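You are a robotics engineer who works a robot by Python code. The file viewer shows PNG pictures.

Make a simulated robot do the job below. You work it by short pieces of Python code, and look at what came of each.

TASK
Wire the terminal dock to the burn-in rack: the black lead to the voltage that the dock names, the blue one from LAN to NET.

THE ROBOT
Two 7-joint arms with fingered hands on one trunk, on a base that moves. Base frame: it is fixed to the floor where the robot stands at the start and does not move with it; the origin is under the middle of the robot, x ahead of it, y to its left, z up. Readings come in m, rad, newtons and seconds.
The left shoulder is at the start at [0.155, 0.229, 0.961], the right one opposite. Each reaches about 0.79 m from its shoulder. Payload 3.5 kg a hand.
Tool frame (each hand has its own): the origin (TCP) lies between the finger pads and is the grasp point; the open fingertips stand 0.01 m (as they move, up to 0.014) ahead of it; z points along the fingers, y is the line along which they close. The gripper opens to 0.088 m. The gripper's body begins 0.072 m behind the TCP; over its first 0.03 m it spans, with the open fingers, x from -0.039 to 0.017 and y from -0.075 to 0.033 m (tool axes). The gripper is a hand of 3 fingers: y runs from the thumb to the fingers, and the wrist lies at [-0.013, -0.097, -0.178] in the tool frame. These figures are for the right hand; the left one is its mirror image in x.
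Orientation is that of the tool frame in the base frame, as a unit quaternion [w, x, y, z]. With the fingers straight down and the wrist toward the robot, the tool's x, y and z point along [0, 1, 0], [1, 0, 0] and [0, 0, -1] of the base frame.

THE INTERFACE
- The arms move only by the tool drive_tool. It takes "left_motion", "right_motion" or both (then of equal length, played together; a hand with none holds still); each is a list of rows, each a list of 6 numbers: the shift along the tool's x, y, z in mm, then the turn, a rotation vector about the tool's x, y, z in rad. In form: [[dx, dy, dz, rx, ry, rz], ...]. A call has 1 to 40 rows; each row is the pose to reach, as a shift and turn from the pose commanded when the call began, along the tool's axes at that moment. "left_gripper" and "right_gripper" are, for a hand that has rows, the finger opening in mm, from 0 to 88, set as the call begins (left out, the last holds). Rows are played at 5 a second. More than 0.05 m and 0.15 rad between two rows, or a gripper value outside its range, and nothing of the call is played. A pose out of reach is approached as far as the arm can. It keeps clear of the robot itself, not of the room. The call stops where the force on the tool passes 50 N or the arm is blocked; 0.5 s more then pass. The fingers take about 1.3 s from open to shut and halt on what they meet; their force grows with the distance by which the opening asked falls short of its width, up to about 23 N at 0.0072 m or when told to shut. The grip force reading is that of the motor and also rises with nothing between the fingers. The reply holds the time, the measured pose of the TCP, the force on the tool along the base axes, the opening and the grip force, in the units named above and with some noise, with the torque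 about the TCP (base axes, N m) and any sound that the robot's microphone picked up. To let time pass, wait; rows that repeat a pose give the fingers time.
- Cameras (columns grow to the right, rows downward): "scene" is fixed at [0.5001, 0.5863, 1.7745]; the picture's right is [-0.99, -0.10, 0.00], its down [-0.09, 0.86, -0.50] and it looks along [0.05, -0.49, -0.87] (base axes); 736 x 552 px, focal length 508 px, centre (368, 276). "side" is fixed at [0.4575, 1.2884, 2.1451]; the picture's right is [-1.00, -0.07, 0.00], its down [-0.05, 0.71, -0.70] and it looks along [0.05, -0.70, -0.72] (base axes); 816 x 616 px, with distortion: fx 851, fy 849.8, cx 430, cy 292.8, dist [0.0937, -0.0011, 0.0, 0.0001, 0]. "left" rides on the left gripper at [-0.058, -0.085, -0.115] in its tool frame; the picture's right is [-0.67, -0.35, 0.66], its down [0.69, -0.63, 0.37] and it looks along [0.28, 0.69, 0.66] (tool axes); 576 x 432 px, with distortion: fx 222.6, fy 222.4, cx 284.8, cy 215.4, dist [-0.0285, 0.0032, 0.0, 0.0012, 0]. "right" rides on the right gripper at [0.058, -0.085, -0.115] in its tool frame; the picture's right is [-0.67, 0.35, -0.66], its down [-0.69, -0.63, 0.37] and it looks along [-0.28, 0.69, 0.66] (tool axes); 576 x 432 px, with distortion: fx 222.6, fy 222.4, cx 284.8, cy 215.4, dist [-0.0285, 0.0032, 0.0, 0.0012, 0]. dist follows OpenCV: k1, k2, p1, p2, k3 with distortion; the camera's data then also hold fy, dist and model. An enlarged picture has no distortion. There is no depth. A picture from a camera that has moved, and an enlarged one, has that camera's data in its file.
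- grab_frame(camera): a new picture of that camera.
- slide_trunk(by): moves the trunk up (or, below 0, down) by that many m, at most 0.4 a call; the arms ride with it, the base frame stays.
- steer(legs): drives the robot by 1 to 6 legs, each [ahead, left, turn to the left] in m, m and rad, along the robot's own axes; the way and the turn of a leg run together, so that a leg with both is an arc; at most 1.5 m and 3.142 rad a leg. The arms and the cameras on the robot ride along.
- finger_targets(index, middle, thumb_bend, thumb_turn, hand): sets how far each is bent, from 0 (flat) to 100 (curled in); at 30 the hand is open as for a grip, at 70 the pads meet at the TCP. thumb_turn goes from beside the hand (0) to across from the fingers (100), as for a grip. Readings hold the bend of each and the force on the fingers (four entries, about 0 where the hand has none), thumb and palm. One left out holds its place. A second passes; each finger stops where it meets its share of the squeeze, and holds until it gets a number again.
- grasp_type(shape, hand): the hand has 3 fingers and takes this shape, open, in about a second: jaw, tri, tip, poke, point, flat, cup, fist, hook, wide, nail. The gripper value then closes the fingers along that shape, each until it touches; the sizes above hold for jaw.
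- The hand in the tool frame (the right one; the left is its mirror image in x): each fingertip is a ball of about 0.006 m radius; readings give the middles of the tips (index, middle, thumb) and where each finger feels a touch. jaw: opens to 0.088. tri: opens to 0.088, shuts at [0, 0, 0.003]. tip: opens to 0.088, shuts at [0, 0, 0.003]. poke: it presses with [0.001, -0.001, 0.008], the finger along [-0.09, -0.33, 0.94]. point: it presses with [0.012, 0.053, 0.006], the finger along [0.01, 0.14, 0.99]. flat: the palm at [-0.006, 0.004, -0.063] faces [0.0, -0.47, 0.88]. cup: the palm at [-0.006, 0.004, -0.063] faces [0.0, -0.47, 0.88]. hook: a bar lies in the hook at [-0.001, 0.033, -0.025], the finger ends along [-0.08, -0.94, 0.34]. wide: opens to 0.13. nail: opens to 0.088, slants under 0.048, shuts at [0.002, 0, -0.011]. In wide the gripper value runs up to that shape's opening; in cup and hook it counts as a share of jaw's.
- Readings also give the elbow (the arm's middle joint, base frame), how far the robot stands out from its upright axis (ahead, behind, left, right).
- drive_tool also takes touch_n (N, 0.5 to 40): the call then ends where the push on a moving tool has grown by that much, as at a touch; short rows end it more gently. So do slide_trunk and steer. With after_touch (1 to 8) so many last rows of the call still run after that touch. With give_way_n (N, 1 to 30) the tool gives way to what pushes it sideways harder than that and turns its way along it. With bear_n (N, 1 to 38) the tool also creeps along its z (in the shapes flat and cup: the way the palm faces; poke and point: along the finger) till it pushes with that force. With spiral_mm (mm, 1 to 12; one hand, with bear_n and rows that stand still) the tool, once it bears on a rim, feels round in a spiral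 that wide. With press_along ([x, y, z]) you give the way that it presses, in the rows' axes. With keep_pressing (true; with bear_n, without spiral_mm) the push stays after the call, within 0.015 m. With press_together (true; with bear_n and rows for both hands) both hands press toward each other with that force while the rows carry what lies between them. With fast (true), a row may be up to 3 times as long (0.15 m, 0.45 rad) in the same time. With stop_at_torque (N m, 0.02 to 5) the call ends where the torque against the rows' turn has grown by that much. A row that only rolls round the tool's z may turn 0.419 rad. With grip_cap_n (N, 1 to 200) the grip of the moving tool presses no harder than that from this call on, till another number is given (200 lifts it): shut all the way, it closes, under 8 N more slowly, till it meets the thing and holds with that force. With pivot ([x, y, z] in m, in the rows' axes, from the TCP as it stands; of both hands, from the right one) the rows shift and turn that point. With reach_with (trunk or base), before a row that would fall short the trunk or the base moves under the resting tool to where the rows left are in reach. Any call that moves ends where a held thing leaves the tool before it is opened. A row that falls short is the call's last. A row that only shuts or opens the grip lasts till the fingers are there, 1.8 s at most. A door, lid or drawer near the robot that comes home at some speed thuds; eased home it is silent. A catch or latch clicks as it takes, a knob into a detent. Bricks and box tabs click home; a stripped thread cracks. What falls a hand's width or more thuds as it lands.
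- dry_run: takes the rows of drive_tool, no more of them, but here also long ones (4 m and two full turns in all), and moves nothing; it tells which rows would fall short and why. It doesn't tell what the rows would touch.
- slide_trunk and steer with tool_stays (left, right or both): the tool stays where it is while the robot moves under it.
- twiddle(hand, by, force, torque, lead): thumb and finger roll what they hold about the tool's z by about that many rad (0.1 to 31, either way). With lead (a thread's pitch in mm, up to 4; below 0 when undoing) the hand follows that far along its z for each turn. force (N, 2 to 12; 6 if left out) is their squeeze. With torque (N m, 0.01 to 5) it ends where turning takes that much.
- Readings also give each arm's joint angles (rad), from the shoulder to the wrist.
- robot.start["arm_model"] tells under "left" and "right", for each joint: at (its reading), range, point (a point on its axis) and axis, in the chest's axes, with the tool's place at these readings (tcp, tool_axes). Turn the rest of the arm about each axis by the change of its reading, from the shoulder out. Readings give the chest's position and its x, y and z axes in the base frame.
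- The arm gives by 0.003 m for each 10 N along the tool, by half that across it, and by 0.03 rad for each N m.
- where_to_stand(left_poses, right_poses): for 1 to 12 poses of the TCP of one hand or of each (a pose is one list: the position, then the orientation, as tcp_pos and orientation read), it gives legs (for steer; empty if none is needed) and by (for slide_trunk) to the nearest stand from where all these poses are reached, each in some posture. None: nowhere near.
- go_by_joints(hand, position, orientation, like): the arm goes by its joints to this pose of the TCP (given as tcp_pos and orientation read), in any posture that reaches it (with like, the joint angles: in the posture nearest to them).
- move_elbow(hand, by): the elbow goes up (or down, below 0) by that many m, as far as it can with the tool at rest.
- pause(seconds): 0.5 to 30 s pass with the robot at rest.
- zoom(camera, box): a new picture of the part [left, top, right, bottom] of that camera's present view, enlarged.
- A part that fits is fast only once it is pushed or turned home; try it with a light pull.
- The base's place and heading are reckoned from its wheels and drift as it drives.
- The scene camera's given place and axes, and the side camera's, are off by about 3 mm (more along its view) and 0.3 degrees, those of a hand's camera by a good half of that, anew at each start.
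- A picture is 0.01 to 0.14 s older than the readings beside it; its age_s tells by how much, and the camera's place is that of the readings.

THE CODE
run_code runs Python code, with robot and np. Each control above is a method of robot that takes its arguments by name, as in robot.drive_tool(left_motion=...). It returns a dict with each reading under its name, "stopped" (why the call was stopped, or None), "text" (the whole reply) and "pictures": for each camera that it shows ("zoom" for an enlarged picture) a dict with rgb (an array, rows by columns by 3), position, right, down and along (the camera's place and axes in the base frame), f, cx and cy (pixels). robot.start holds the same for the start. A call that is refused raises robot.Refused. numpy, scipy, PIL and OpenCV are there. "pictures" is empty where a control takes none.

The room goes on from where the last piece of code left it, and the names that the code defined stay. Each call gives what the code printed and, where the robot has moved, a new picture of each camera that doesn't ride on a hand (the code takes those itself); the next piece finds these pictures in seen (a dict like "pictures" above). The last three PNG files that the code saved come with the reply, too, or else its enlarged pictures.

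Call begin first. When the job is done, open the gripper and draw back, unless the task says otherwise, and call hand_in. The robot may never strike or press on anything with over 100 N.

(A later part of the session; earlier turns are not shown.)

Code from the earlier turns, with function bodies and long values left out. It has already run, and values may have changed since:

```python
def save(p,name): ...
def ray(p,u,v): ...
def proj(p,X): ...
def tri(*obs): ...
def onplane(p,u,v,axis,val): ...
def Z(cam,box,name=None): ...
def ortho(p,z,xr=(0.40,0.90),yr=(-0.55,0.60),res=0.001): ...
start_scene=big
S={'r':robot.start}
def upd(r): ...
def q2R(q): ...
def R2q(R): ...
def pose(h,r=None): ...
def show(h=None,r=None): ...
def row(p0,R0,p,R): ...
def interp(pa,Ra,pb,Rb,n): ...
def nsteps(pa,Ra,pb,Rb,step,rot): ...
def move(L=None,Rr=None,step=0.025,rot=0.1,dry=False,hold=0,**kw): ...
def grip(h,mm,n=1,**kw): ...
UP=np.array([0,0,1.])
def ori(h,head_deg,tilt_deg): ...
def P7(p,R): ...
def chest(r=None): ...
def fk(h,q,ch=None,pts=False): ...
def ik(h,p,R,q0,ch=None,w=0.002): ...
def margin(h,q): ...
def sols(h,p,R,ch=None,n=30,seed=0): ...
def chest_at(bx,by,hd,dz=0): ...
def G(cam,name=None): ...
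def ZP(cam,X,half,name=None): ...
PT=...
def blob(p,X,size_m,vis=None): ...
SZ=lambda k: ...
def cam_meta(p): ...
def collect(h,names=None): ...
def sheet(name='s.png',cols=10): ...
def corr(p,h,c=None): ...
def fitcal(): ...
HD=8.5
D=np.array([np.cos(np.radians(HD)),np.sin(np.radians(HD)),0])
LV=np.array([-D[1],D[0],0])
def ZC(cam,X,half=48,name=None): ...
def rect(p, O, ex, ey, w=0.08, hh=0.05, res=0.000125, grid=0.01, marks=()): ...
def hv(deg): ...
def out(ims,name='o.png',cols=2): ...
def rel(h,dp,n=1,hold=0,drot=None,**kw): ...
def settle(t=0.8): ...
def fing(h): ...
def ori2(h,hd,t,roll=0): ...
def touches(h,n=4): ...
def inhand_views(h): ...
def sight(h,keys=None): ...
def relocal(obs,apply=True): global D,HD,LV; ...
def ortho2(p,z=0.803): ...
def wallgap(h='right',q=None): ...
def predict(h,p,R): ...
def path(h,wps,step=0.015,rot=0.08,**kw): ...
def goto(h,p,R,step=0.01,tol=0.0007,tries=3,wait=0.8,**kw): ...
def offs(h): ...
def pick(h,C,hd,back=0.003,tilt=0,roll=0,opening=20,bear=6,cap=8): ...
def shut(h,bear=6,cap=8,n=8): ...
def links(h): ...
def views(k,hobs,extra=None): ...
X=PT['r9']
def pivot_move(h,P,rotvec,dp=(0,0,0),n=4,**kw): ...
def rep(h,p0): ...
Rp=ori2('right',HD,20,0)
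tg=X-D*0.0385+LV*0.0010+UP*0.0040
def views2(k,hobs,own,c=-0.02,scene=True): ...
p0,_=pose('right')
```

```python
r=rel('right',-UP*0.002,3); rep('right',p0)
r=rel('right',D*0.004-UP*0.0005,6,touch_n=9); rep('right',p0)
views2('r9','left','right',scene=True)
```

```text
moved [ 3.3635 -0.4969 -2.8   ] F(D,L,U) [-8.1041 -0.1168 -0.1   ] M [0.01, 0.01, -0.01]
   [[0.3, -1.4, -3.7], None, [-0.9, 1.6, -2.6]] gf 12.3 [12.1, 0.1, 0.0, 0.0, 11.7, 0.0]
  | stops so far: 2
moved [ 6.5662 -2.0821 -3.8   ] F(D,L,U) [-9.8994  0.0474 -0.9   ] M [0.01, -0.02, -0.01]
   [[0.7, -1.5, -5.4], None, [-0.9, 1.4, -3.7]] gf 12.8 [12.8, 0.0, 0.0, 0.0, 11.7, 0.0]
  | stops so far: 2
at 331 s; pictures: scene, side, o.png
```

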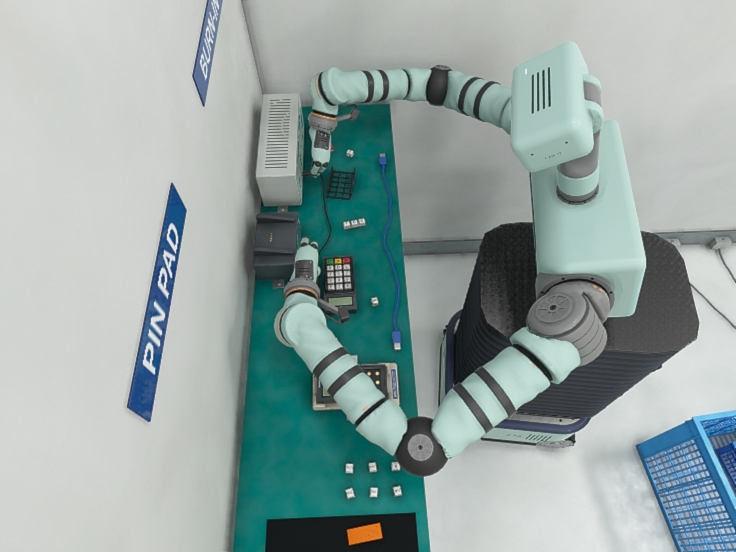

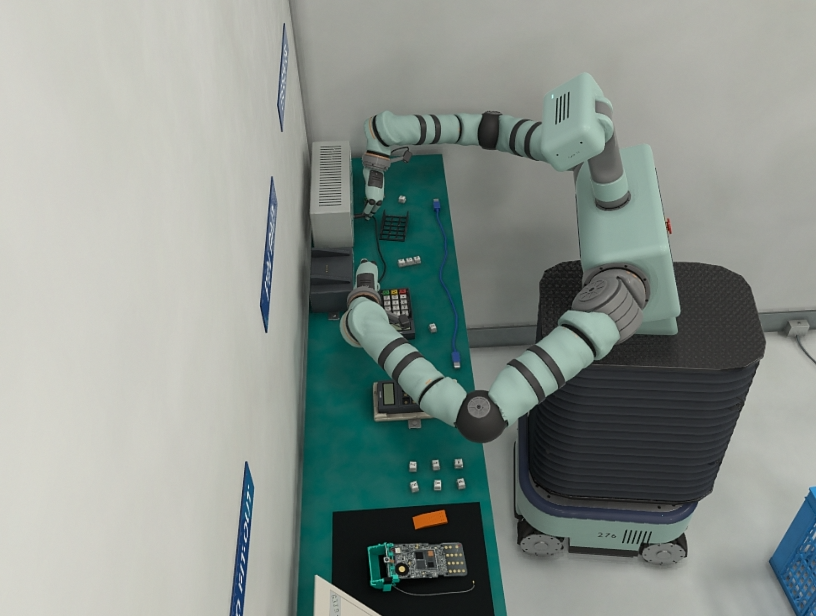

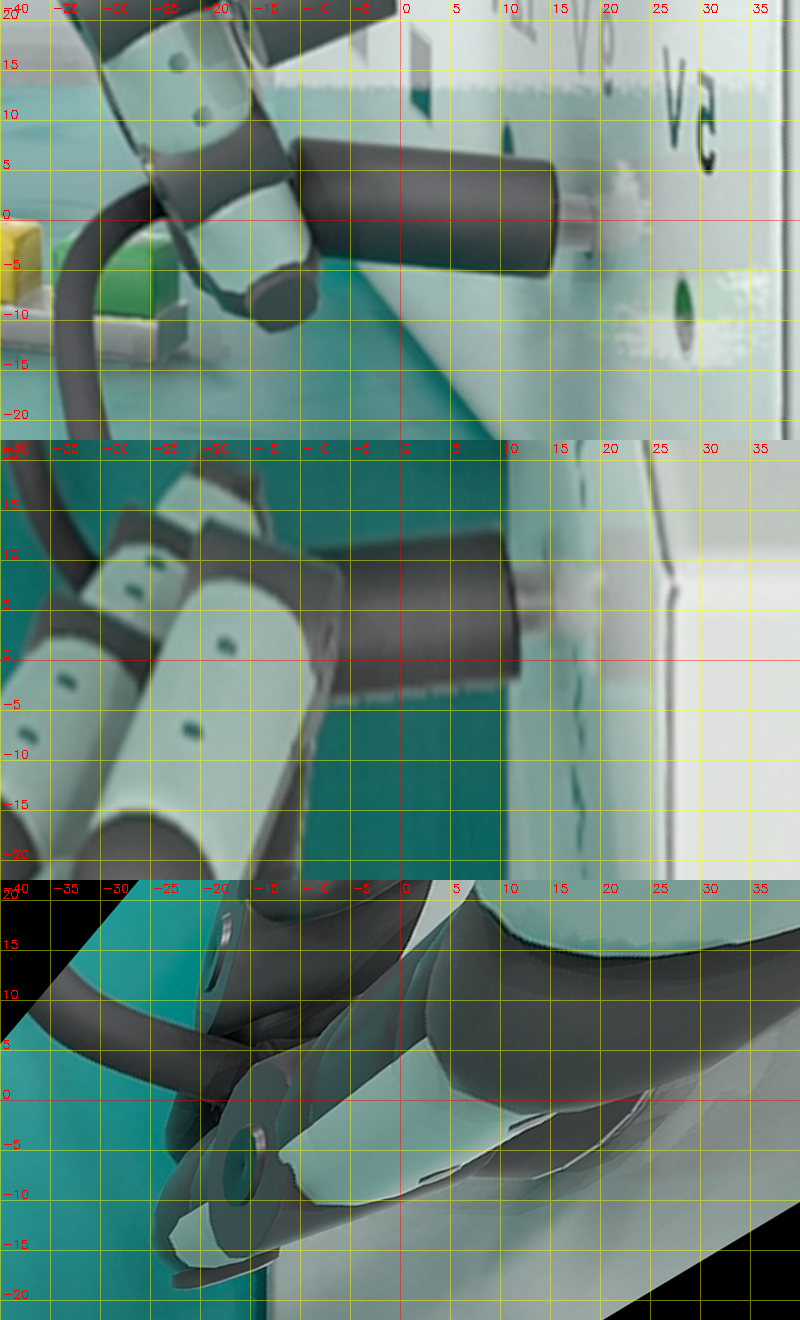

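```python
r=rel('right',-D*0.006+UP*0.001,3); rep('right',p0)
grip('right',20,4)
Rp=ori2('right',HD,2,0)
tg=X-D*0.0375+LV*0.0018+UP*0.0068
goto('right',tg,Rp,step=0.004,rot=0.05,tol=0.0007,tries=3); show('right'); fing('right'); print((pose('right')[0]-X)@np.stack([D,LV,UP],1)*1000)
views2('r9','left','right')
```

```text
moved [ 4.4843  0.2472 -4.4   ] F(D,L,U) [ 0.8577 -1.0365 -0.2   ] M [0.0, 0.0, -0.04]
   [[-1.6, -1.2, -6.4], None, [-1.3, 1.5, -4.1]] gf 5.6 [5.2, 0.0, 0.1, 0.0, 5.8, 0.1]
  | stops so far: 2
right p [ 0.7162 -0.2197  0.8437] x [-0.988 -0.15  -0.032] y [-0.15   0.989  0.002] F [0.4, 0.6, 0.3] gap 0.0216 gf 0.0 ff [0.0, 0.1, 0.0, 0.1, 0.0, 0.0]
  tips [[0.0007, 0.0161, 0.0031], [-0.0071, -0.0025, -0.0394], [-0.0001, -0.0172, 0.0015]] gap 0.0216 gf 0.0 ff [0.0, 0.1, 0.0, 0.1, 0.0, 0.0] meanF [-0.01, 0.19, 0.01]
[-35.9793   3.2002   7.2536]
at 339 s; pictures: scene, side, o.png
```

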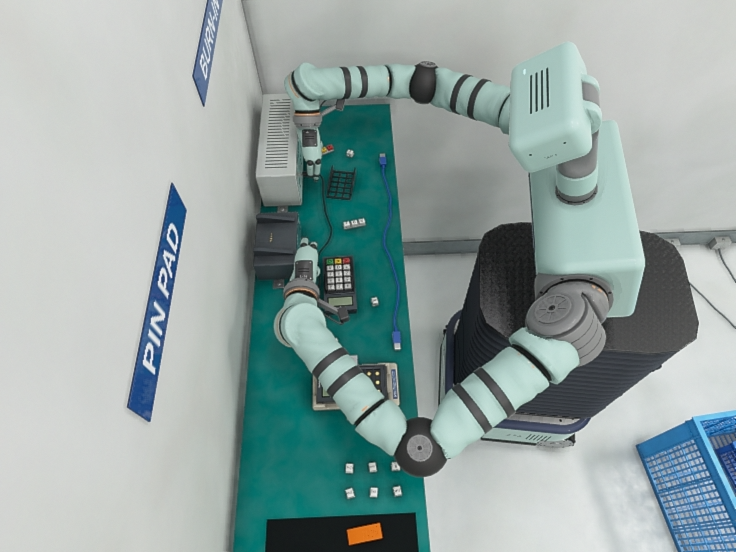

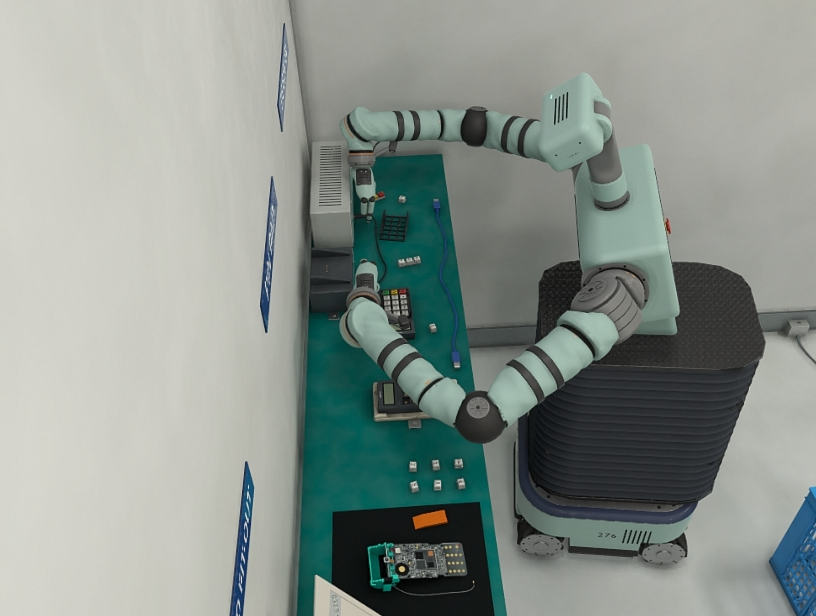

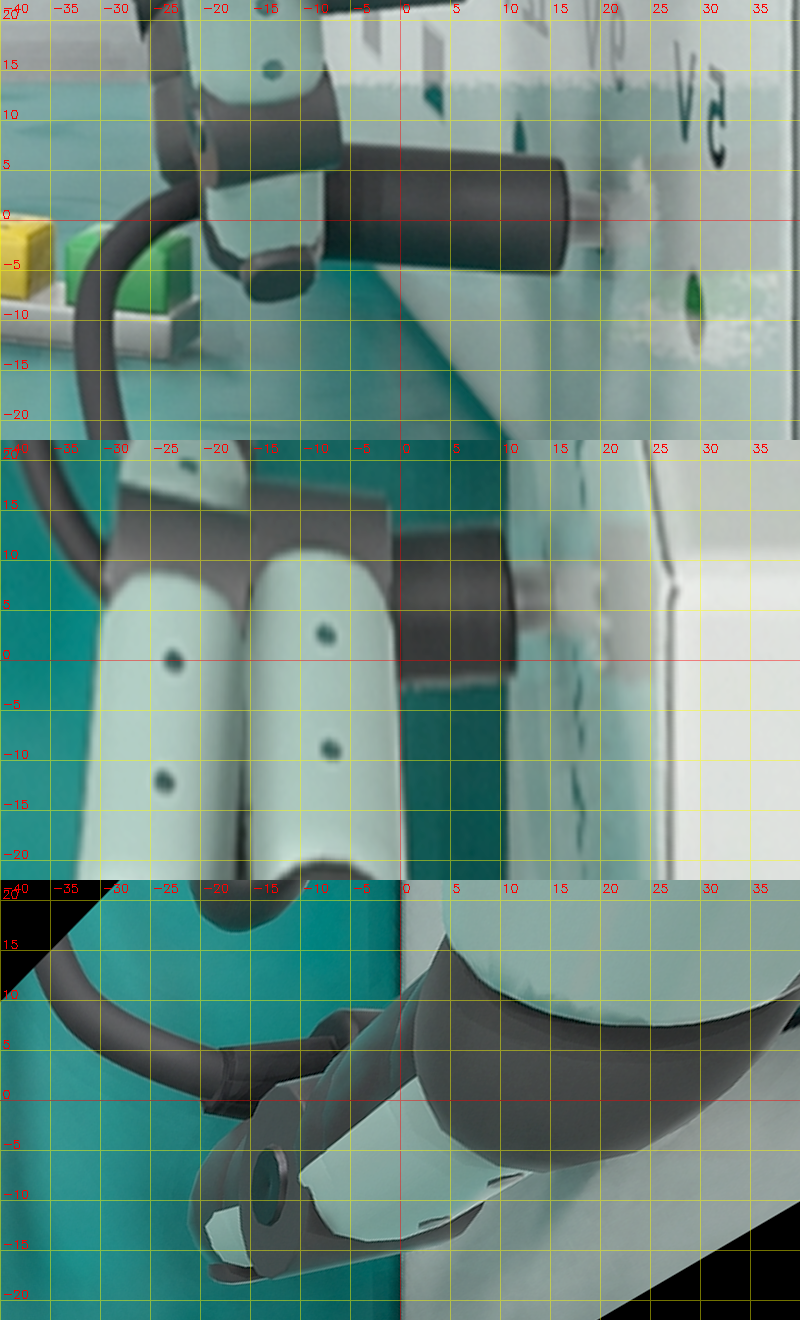

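```python
rel('right',-UP*0.0008-LV*0.0013,2,hold=2)
grip('right',0,4,grip_cap_n=12); p0,_=pose('right'); fing('right'); rep('right',p0)
r=rel('right',-UP*0.0018,2); rep('right',p0)
r=rel('right',D*0.012,5,touch_n=20); rep('right',p0)
views2('r9','left','right')
```

```text
tips [[0.0024, 0.0011, 0.003], [-0.0065, -0.0029, -0.0432], [-0.0007, -0.0044, 0.0027]] gap 0.0003 gf 12.2 ff [0.0, 0.0, 0.1, 0.1, 0.0, 0.1] meanF [-0.32, -0.26, 0.2]
moved [0. 0. 0.] F(D,L,U) [-0.3991 -0.6486  0.5   ] M [-0.02, 0.0, 0.0]
  no touch
  | stops so far: 2
moved [-2.2135  1.439  -1.1   ] F(D,L,U) [-0.9162  0.6408  2.    ] M [-0.02, -0.01, -0.02]
  no touch
  | stops so far: 2
moved [10.7999  1.9424  2.2   ] F(D,L,U) [-4.5461 -1.3501  5.3   ] M [-0.02, 0.05, -0.02]
  no touch
  | stops so far: 2
at 345 s; pictures: scene, side, o.png
```

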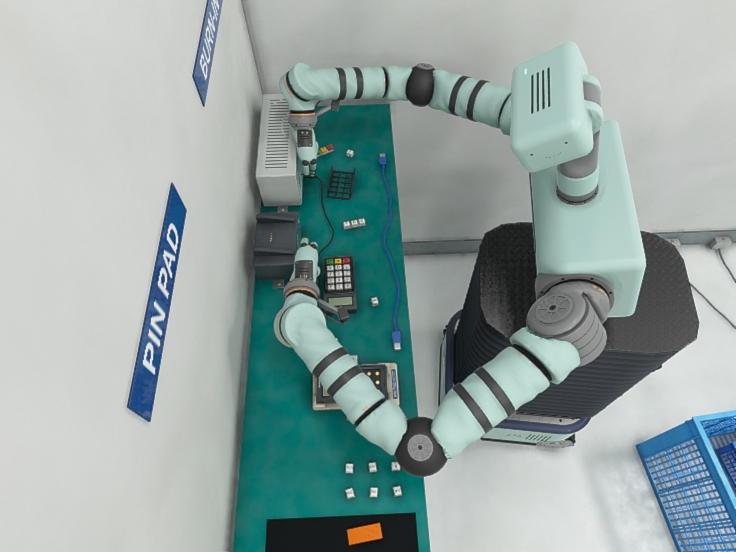

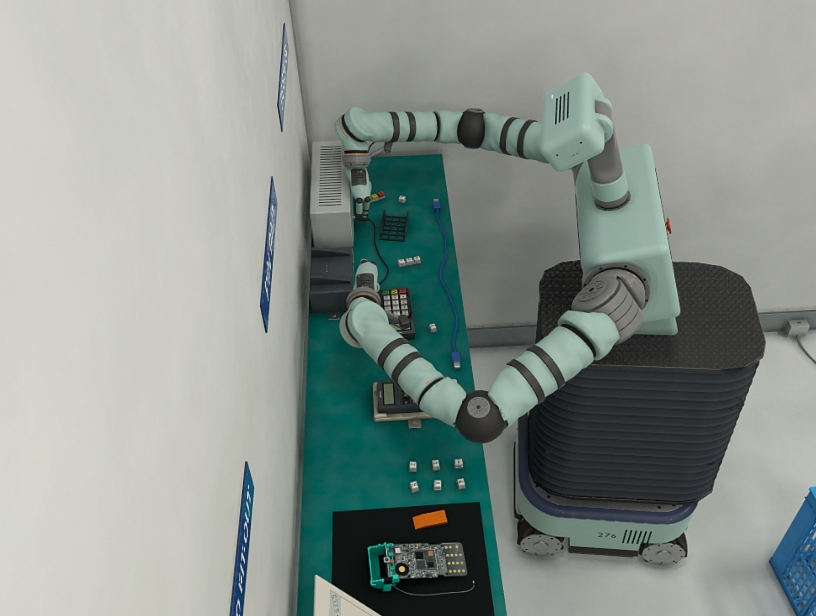

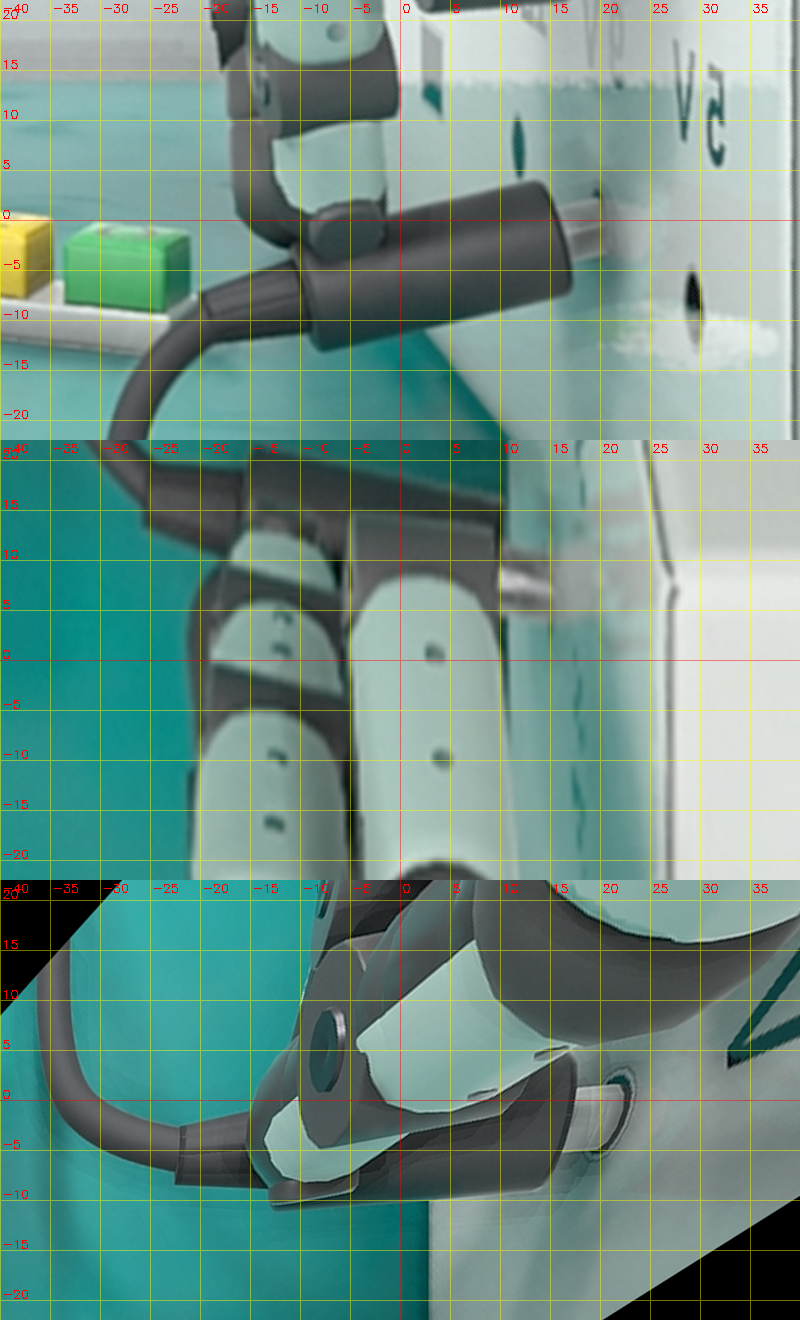

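```python
rel('right',UP*0.012-D*0.004,5); rel('right',UP*0.04-D*0.025,4)
upd(robot.grasp_type(shape='jaw',hand='right')); grip('right',22,4); settle(0.8); show('right')
views2('r9','left','right')
```

```text
right p [ 0.6969 -0.2238  0.8925] x [-0.988 -0.15  -0.032] y [-0.15   0.989 -0.   ] F [0.0, -0.4, 0.3] gap 0.024 gf 0.1 ff [0.0, 0.0, 0.0, 0.0, 0.1, 0.0]
at 351 s; pictures: scene, side, o.png
```

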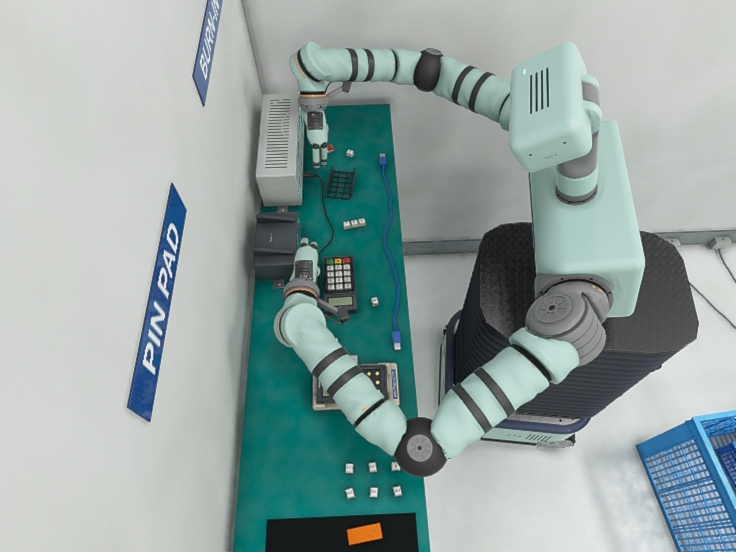

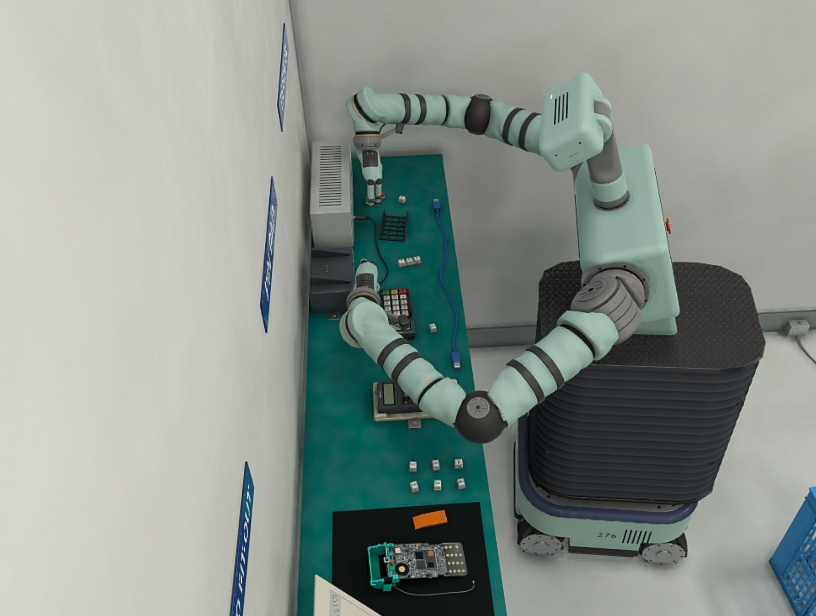

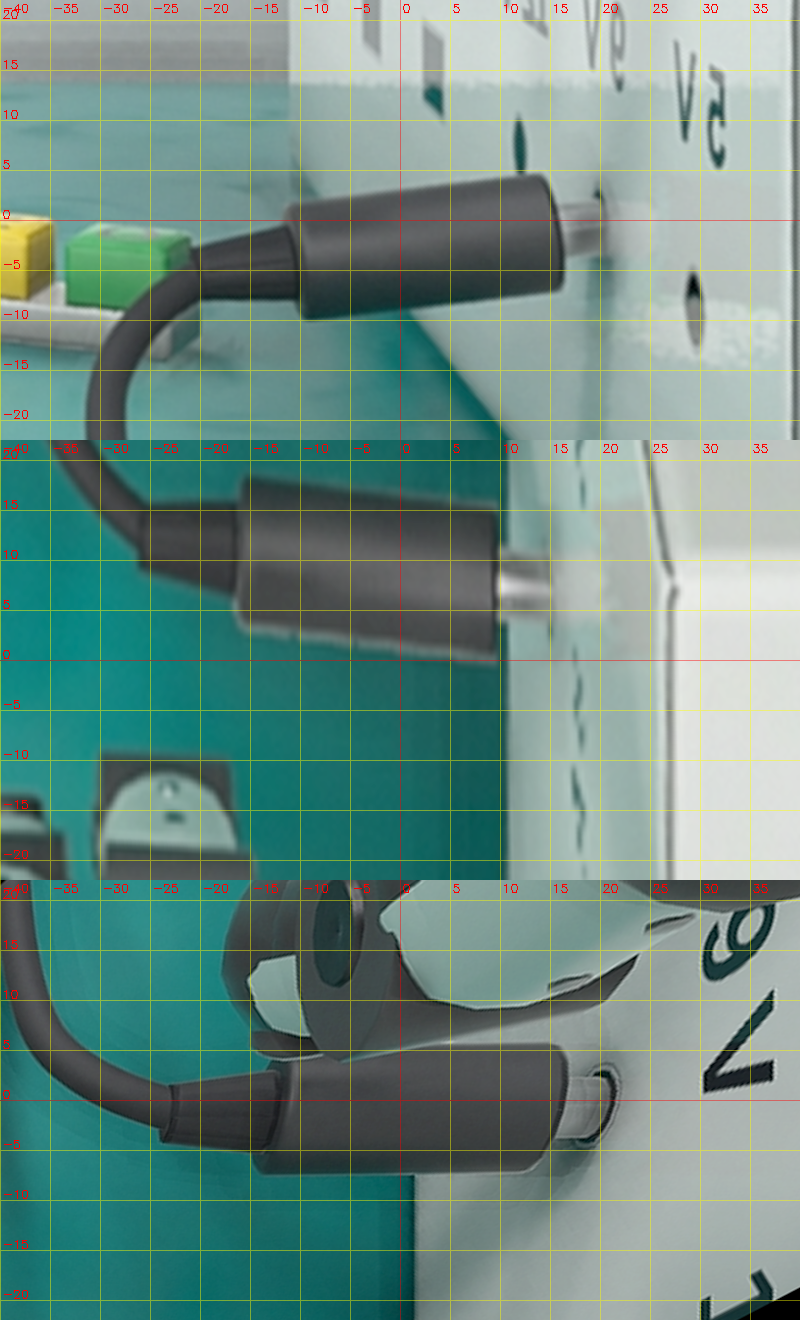

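```python
Rg=ori2('right',HD,15,0)
tg=X-D*0.0248+LV*0.0014-UP*0.0006
move(Rr=(tg+UP*0.025-D*0.002,Rg),step=0.012); settle(0.6)
goto('right',tg,Rg,step=0.004,tol=0.0006,tries=4); show('right'); print((pose('right')[0]-X)@np.stack([D,LV,UP],1)*1000)
views2('r9','left','right',scene=False)
```

```text
right p [ 0.7282 -0.2211  0.8365] x [-0.957 -0.138 -0.256] y [-0.143  0.99  -0.002] F [0.2, 0.2, 0.2] gap 0.024 gf 0.0 ff [0.0, 0.0, 0.0, 0.0, 0.1, 0.0]
[-24.3128   0.0614   0.0536]
at 360 s; pictures: scene, side, o.png
```

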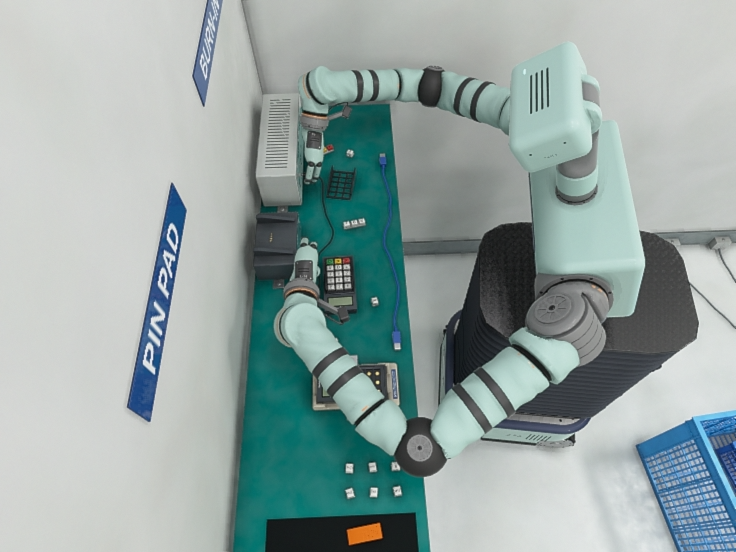

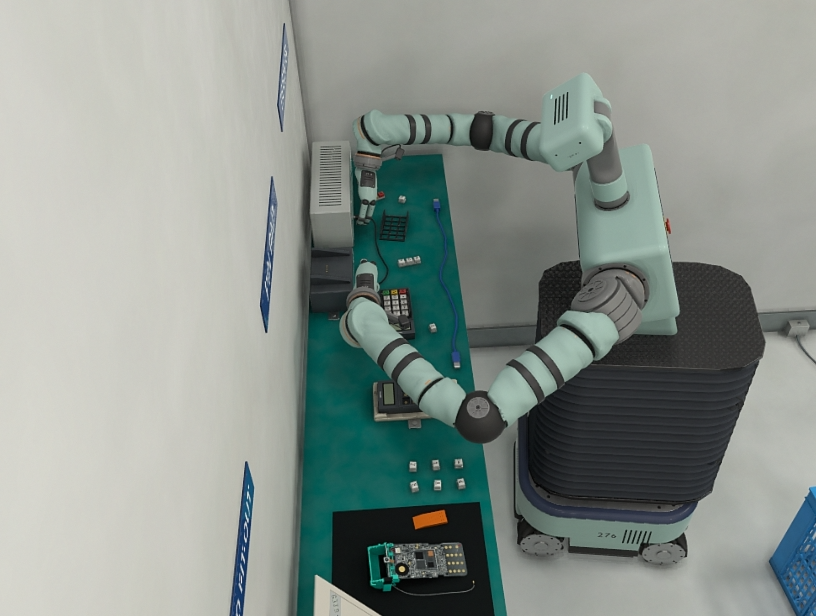

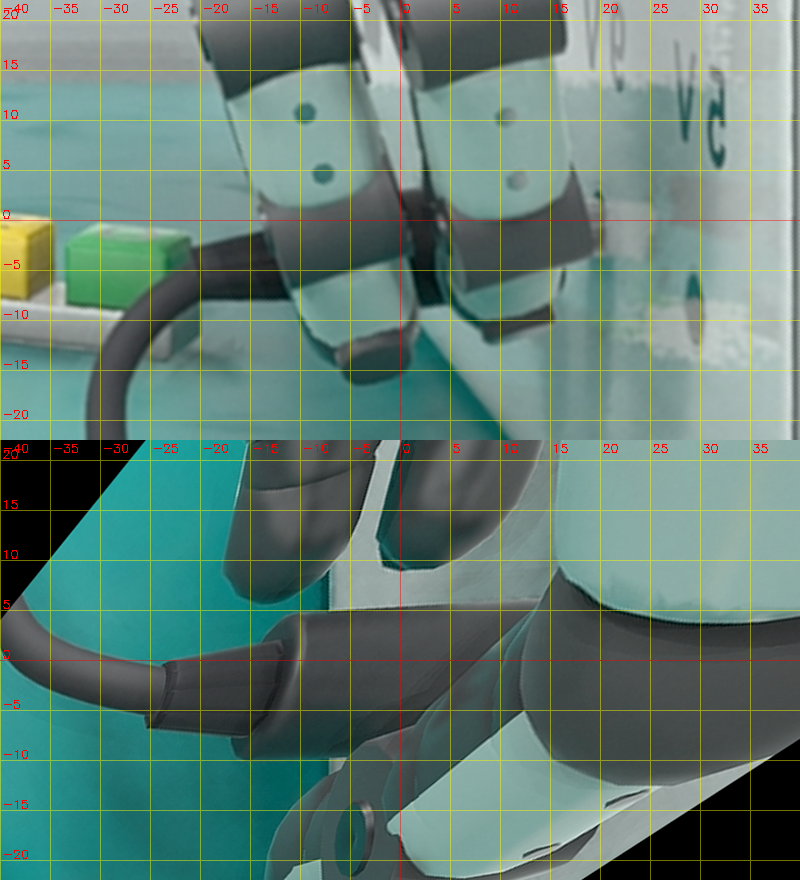

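```python
grip('right',0,3,grip_cap_n=12); p0,_=pose('right'); fing('right'); rep('right',p0)
if min(S['r']['right_finger forces'][0],S['r']['right_finger forces'][1])>1.5:
    pivot_move('right',X,LV*np.radians(5.5),n=3); rep('right',p0)
views2('r9','left','right',scene=True)
```

```text
tips [[0.004, 0.008, 0.0032], [-0.011, 0.0089, 0.0027], [-0.0002, -0.0103, 0.002]] gap 0.0097 gf 11.8 ff [6.4, 3.4, 0.0, 0.1, 9.6, 0.0] meanF [-0.24, 0.15, -0.06]
moved [0. 0. 0.] F(D,L,U) [-0.5936  0.0877  0.8   ] M [-0.03, 0.03, 0.04]
   [[0.2, -3.5, -1.0], [2.6, -3.6, 0.1], [0.0, 3.7, -0.1]] gf 11.8 [6.4, 3.4, 0.0, 0.1, 9.6, 0.0]
  | stops so far: 2
moved [-0.8611  0.3294  2.1   ] F(D,L,U) [ 0.6194 -0.5969  0.8   ] M [-0.01, -0.03, -0.03]
   [[-0.1, -3.5, -1.5], [-0.3, -3.7, 0.6], [-0.2, 3.0, 0.7]] gf 11.5 [6.6, 3.3, 0.0, 0.1, 10.2, 0.0]
  | stops so far: 2
at 362 s; pictures: scene, side, o.png
```

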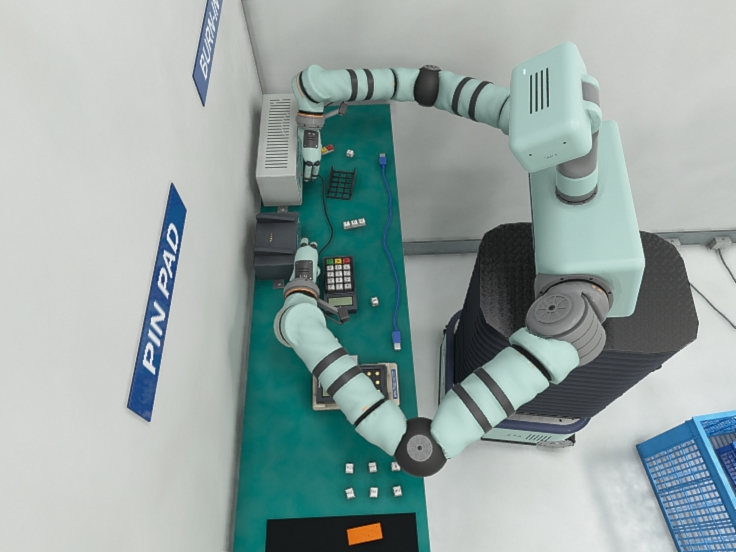

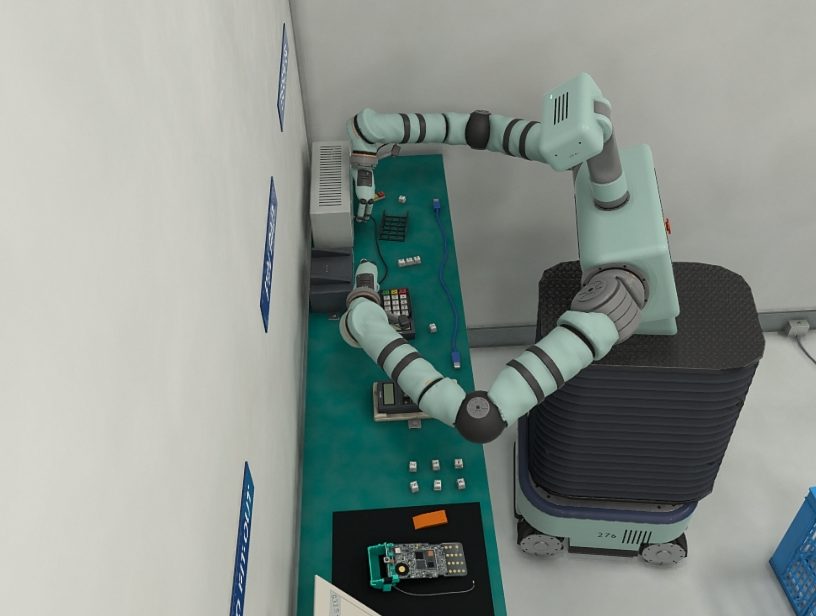

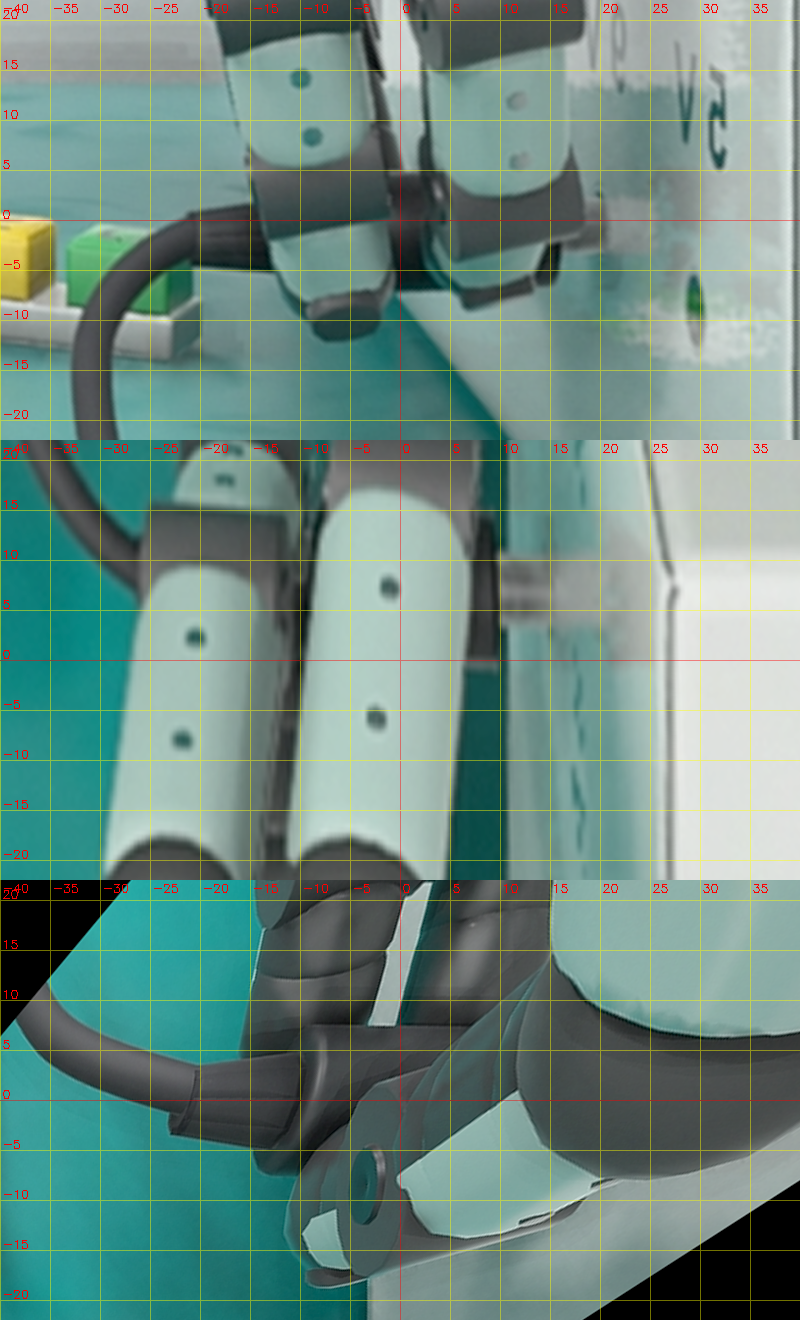

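```python
p0,_=pose('right')
grip('right',0,1,grip_cap_n=200); rep('right',p0)
if S['r']['right_finger_force']>15:
    r=rel('right',D*0.012-UP*0.0003,4,touch_n=22); rep('right',p0)
views2('r9','left','right',scene=True)
```

```text
moved [-0.0551  0.3114  0.3   ] F(D,L,U) [ 2.0448 -1.2119 -0.2   ] M [-0.01, -0.02, 0.01]
   [[-0.2, -3.4, -0.2], [-0.3, -3.7, 0.0], [0.3, 2.7, 1.1]] gf 22.6 [13.4, 6.6, 0.0, 0.0, 20.6, 0.0]
  | stops so far: 2
moved [ 9.7263  2.2021 -0.2   ] F(D,L,U) [-9.9331  1.8719  1.5   ] M [-0.02, -0.01, 0.03]
   [[-1.0, -3.8, 0.3], [-0.7, -2.6, 0.8], [-0.1, 2.8, 1.5]] gf 22.6 [14.5, 8.7, 0.1, 0.0, 22.2, 0.1]
  | heard: snap | stops so far: 2
at 364 s; pictures: scene, side, o.png
```

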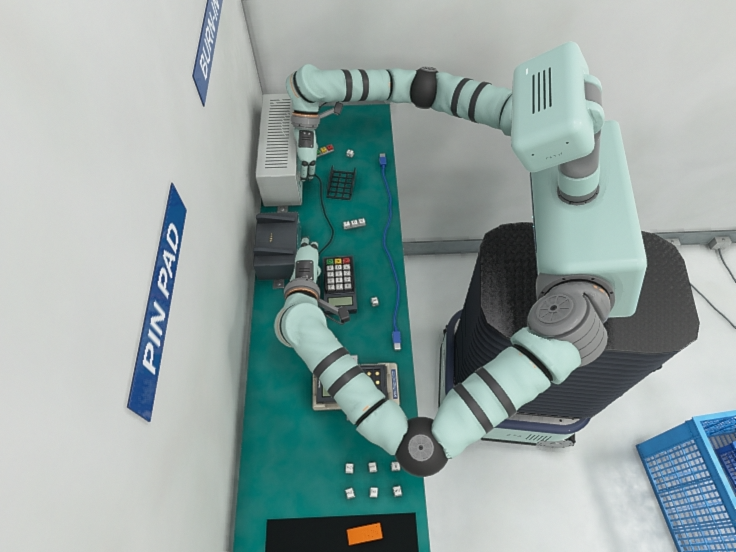

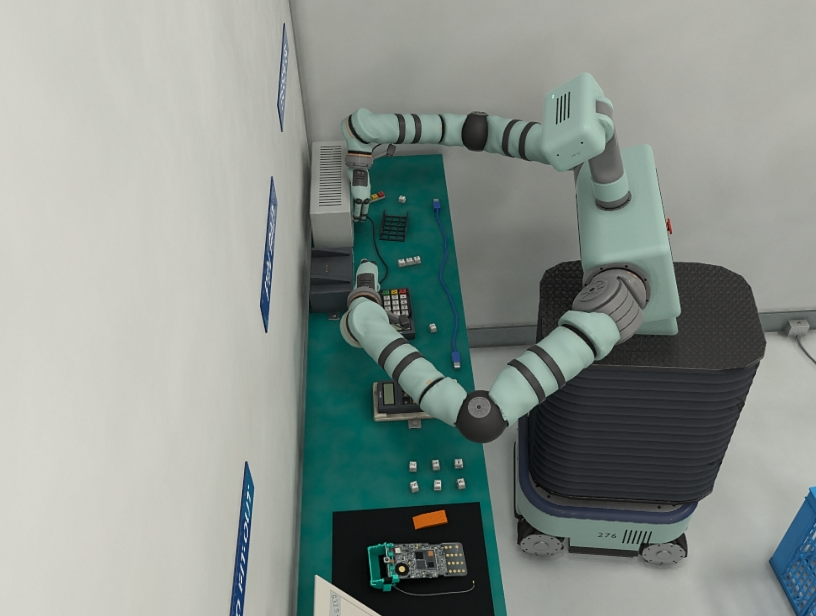

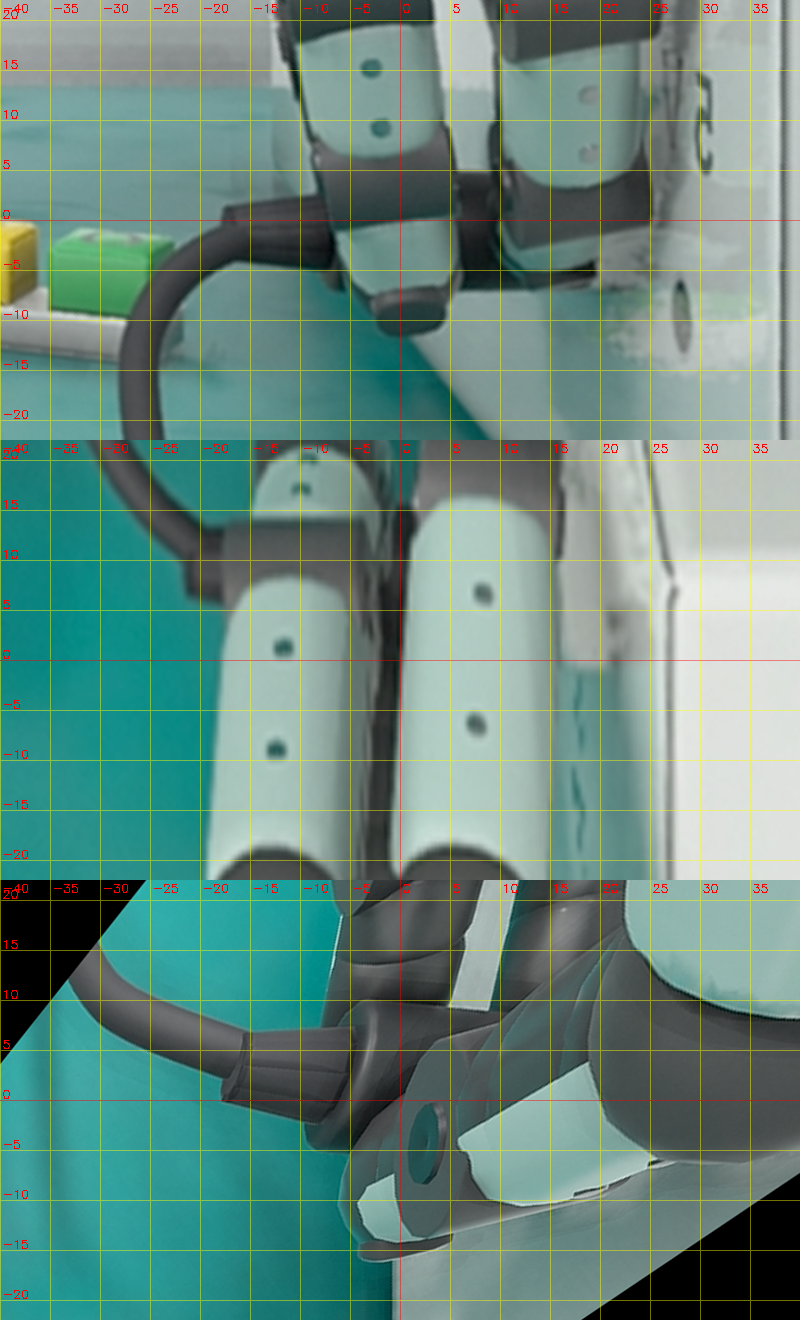

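```python
p0,_=pose('right')
r=rel('right',-D*0.003,3,grip_cap_n=12); rep('right',p0)
for i in range(4):
    if np.array(S['r']['right_ft_force'])@D>2.0: break
    r=rel('right',-D*0.001,1,hold=1); rep('right',p0)
grip('right',24,4)
rel('right',UP*0.02-D*0.004,4); rel('right',UP*0.04-D*0.025,4); settle(1.0)
views2('r9','left','right')
```

```text
moved [-1.4423 -2.9206  1.2   ] F(D,L,U) [-5.4916 -0.9071  0.7   ] M [-0.01, -0.05, -0.02]
   [[-0.8, -3.7, 0.7], [0.4, -4.4, 0.6], [1.1, 4.8, 0.5]] gf 12.4 [7.6, 5.2, 0.1, 0.0, 12.4, 0.0]
  | stops so far: 2
moved [-1.7133 -3.386   1.3   ] F(D,L,U) [-2.7149  0.0978  2.6   ] M [-0.02, -0.02, -0.01]
   [[0.0, -2.5, 0.5], [0.5, -3.6, 1.2], [-0.1, 5.2, 1.0]] gf 11.9 [7.3, 4.0, 0.0, 0.0, 11.3, 0.0]
  | stops so far: 2
moved [-3.1207 -1.965   0.6   ] F(D,L,U) [-0.3508 -2.3742  1.8   ] M [-0.01, -0.04, -0.02]
   [[-0.9, -3.1, -1.1], [0.2, -4.6, 1.3], [1.4, 4.2, 0.6]] gf 12.3 [7.1, 3.9, 0.0, 0.0, 12.2, 0.0]
  | stops so far: 2
moved [-3.3883 -1.7233 -0.6   ] F(D,L,U) [ 1.5288 -2.6519  2.4   ] M [0.01, -0.05, -0.06]
   [[-0.6, -3.7, -0.8], [-0.6, -3.9, 1.7], [0.2, 3.1, -0.3]] gf 12.1 [6.0, 3.7, 0.0, 0.1, 12.1, 0.0]
  | stops so far: 2
moved [-3.857  -2.1595 -0.3   ] F(D,L,U) [ 2.019  -0.7026  1.2   ] M [0.01, -0.03, -0.05]
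   [[0.7, -3.7, -0.1], [0.0, -3.7, 1.1], [1.5, 4.3, 1.8]] gf 12.1 [6.2, 3.7, 0.0, 0.0, 11.1, 0.0]
  | stops so far: 2
at 372 s; pictures: scene, side, o.png
```

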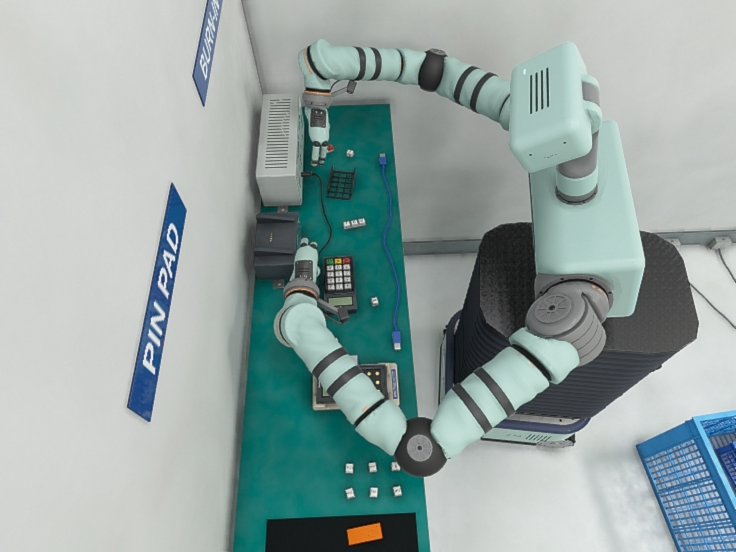

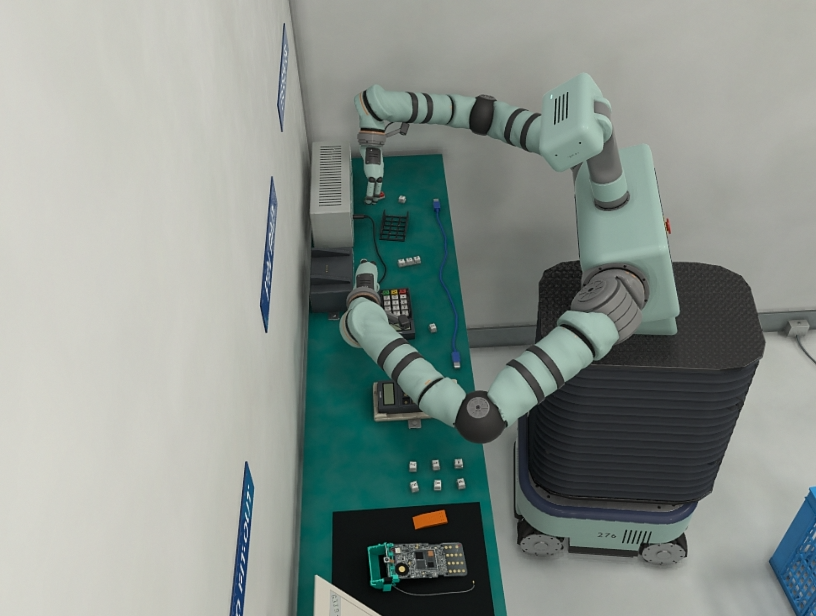

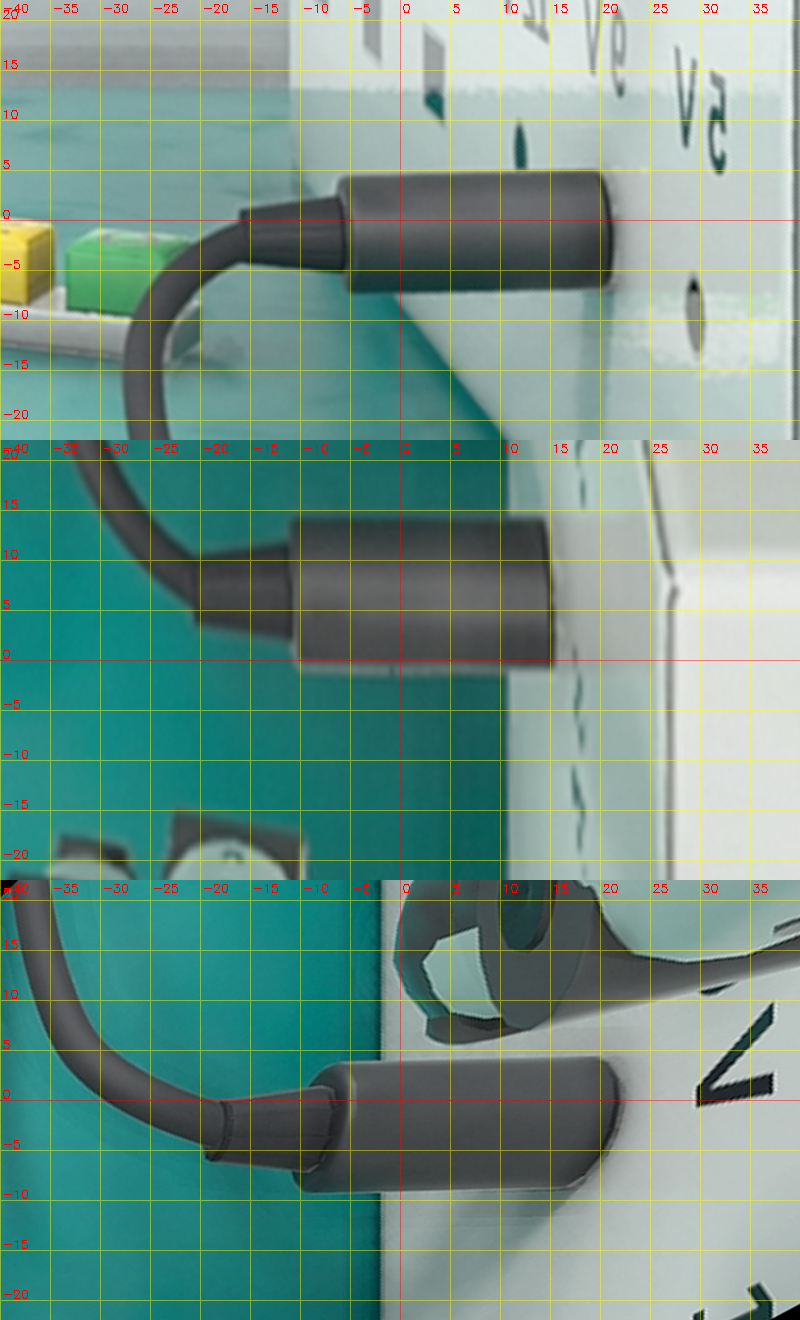

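```python
move(L=([0.675,0.12,0.96],ori2('left',30,0,-15)),step=0.02); links('left')
move(L=([0.69,0.19,0.91],ori2('left',80,0,0)),step=0.02,left_gripper=20); links('left')
move(Rr=([0.64,-0.16,0.91],ori2('right',-40,0,0)),step=0.02); links('right'); settle(1.2)
Bg=np.array([0.69,0.14,0.8062]); K0=np.array([0.61,-0.103,0.812])
pb=ZC('left',Bg,80,'z1.png'); pk=ZC('right',K0,80,'z2.png'); sc=Z('scene',[240,130,420,330])
out([rect(pb,Bg,D,LV,w=0.12,hh=0.12,res=0.0002),rect(pk,K0,[1,0,0],[0,1,0],w=0.12,hh=0.12,res=0.0002),rect(start_scene,K0,[1,0,0],[0,1,0],w=0.12,hh=0.12,res=0.0002),rect(sc,K0,[1,0,0],[0,1,0],w=0.12,hh=0.12,res=0.0002)])
print(pk['position']-K0)
```

```text
left q [ 1.7   1.38 -1.12  1.83  2.21 -0.91 -0.02] elbow [0.404, 0.4475, 1.0781] fore [0.485 0.395 1.091] wrist [0.61  0.248 1.111] wallgap 0.679
left q [ 1.91  1.38 -1.44  1.94  1.64 -1.25  1.3 ] elbow [0.4036, 0.4349, 1.1038] fore [0.481 0.375 1.107] wrist [0.591 0.216 1.091] wallgap 0.68
right q [ 1.44  1.22 -0.79  1.97  1.9  -1.4   0.61] elbow [0.4255, -0.4723, 1.0199] fore [ 0.493 -0.409  1.043] wrist [ 0.582 -0.243  1.09 ] wallgap 0.032
[-0.0682 -0.0879  0.2126]
at 380 s; pictures: scene, side, z1.png, z2.png, o.png
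```

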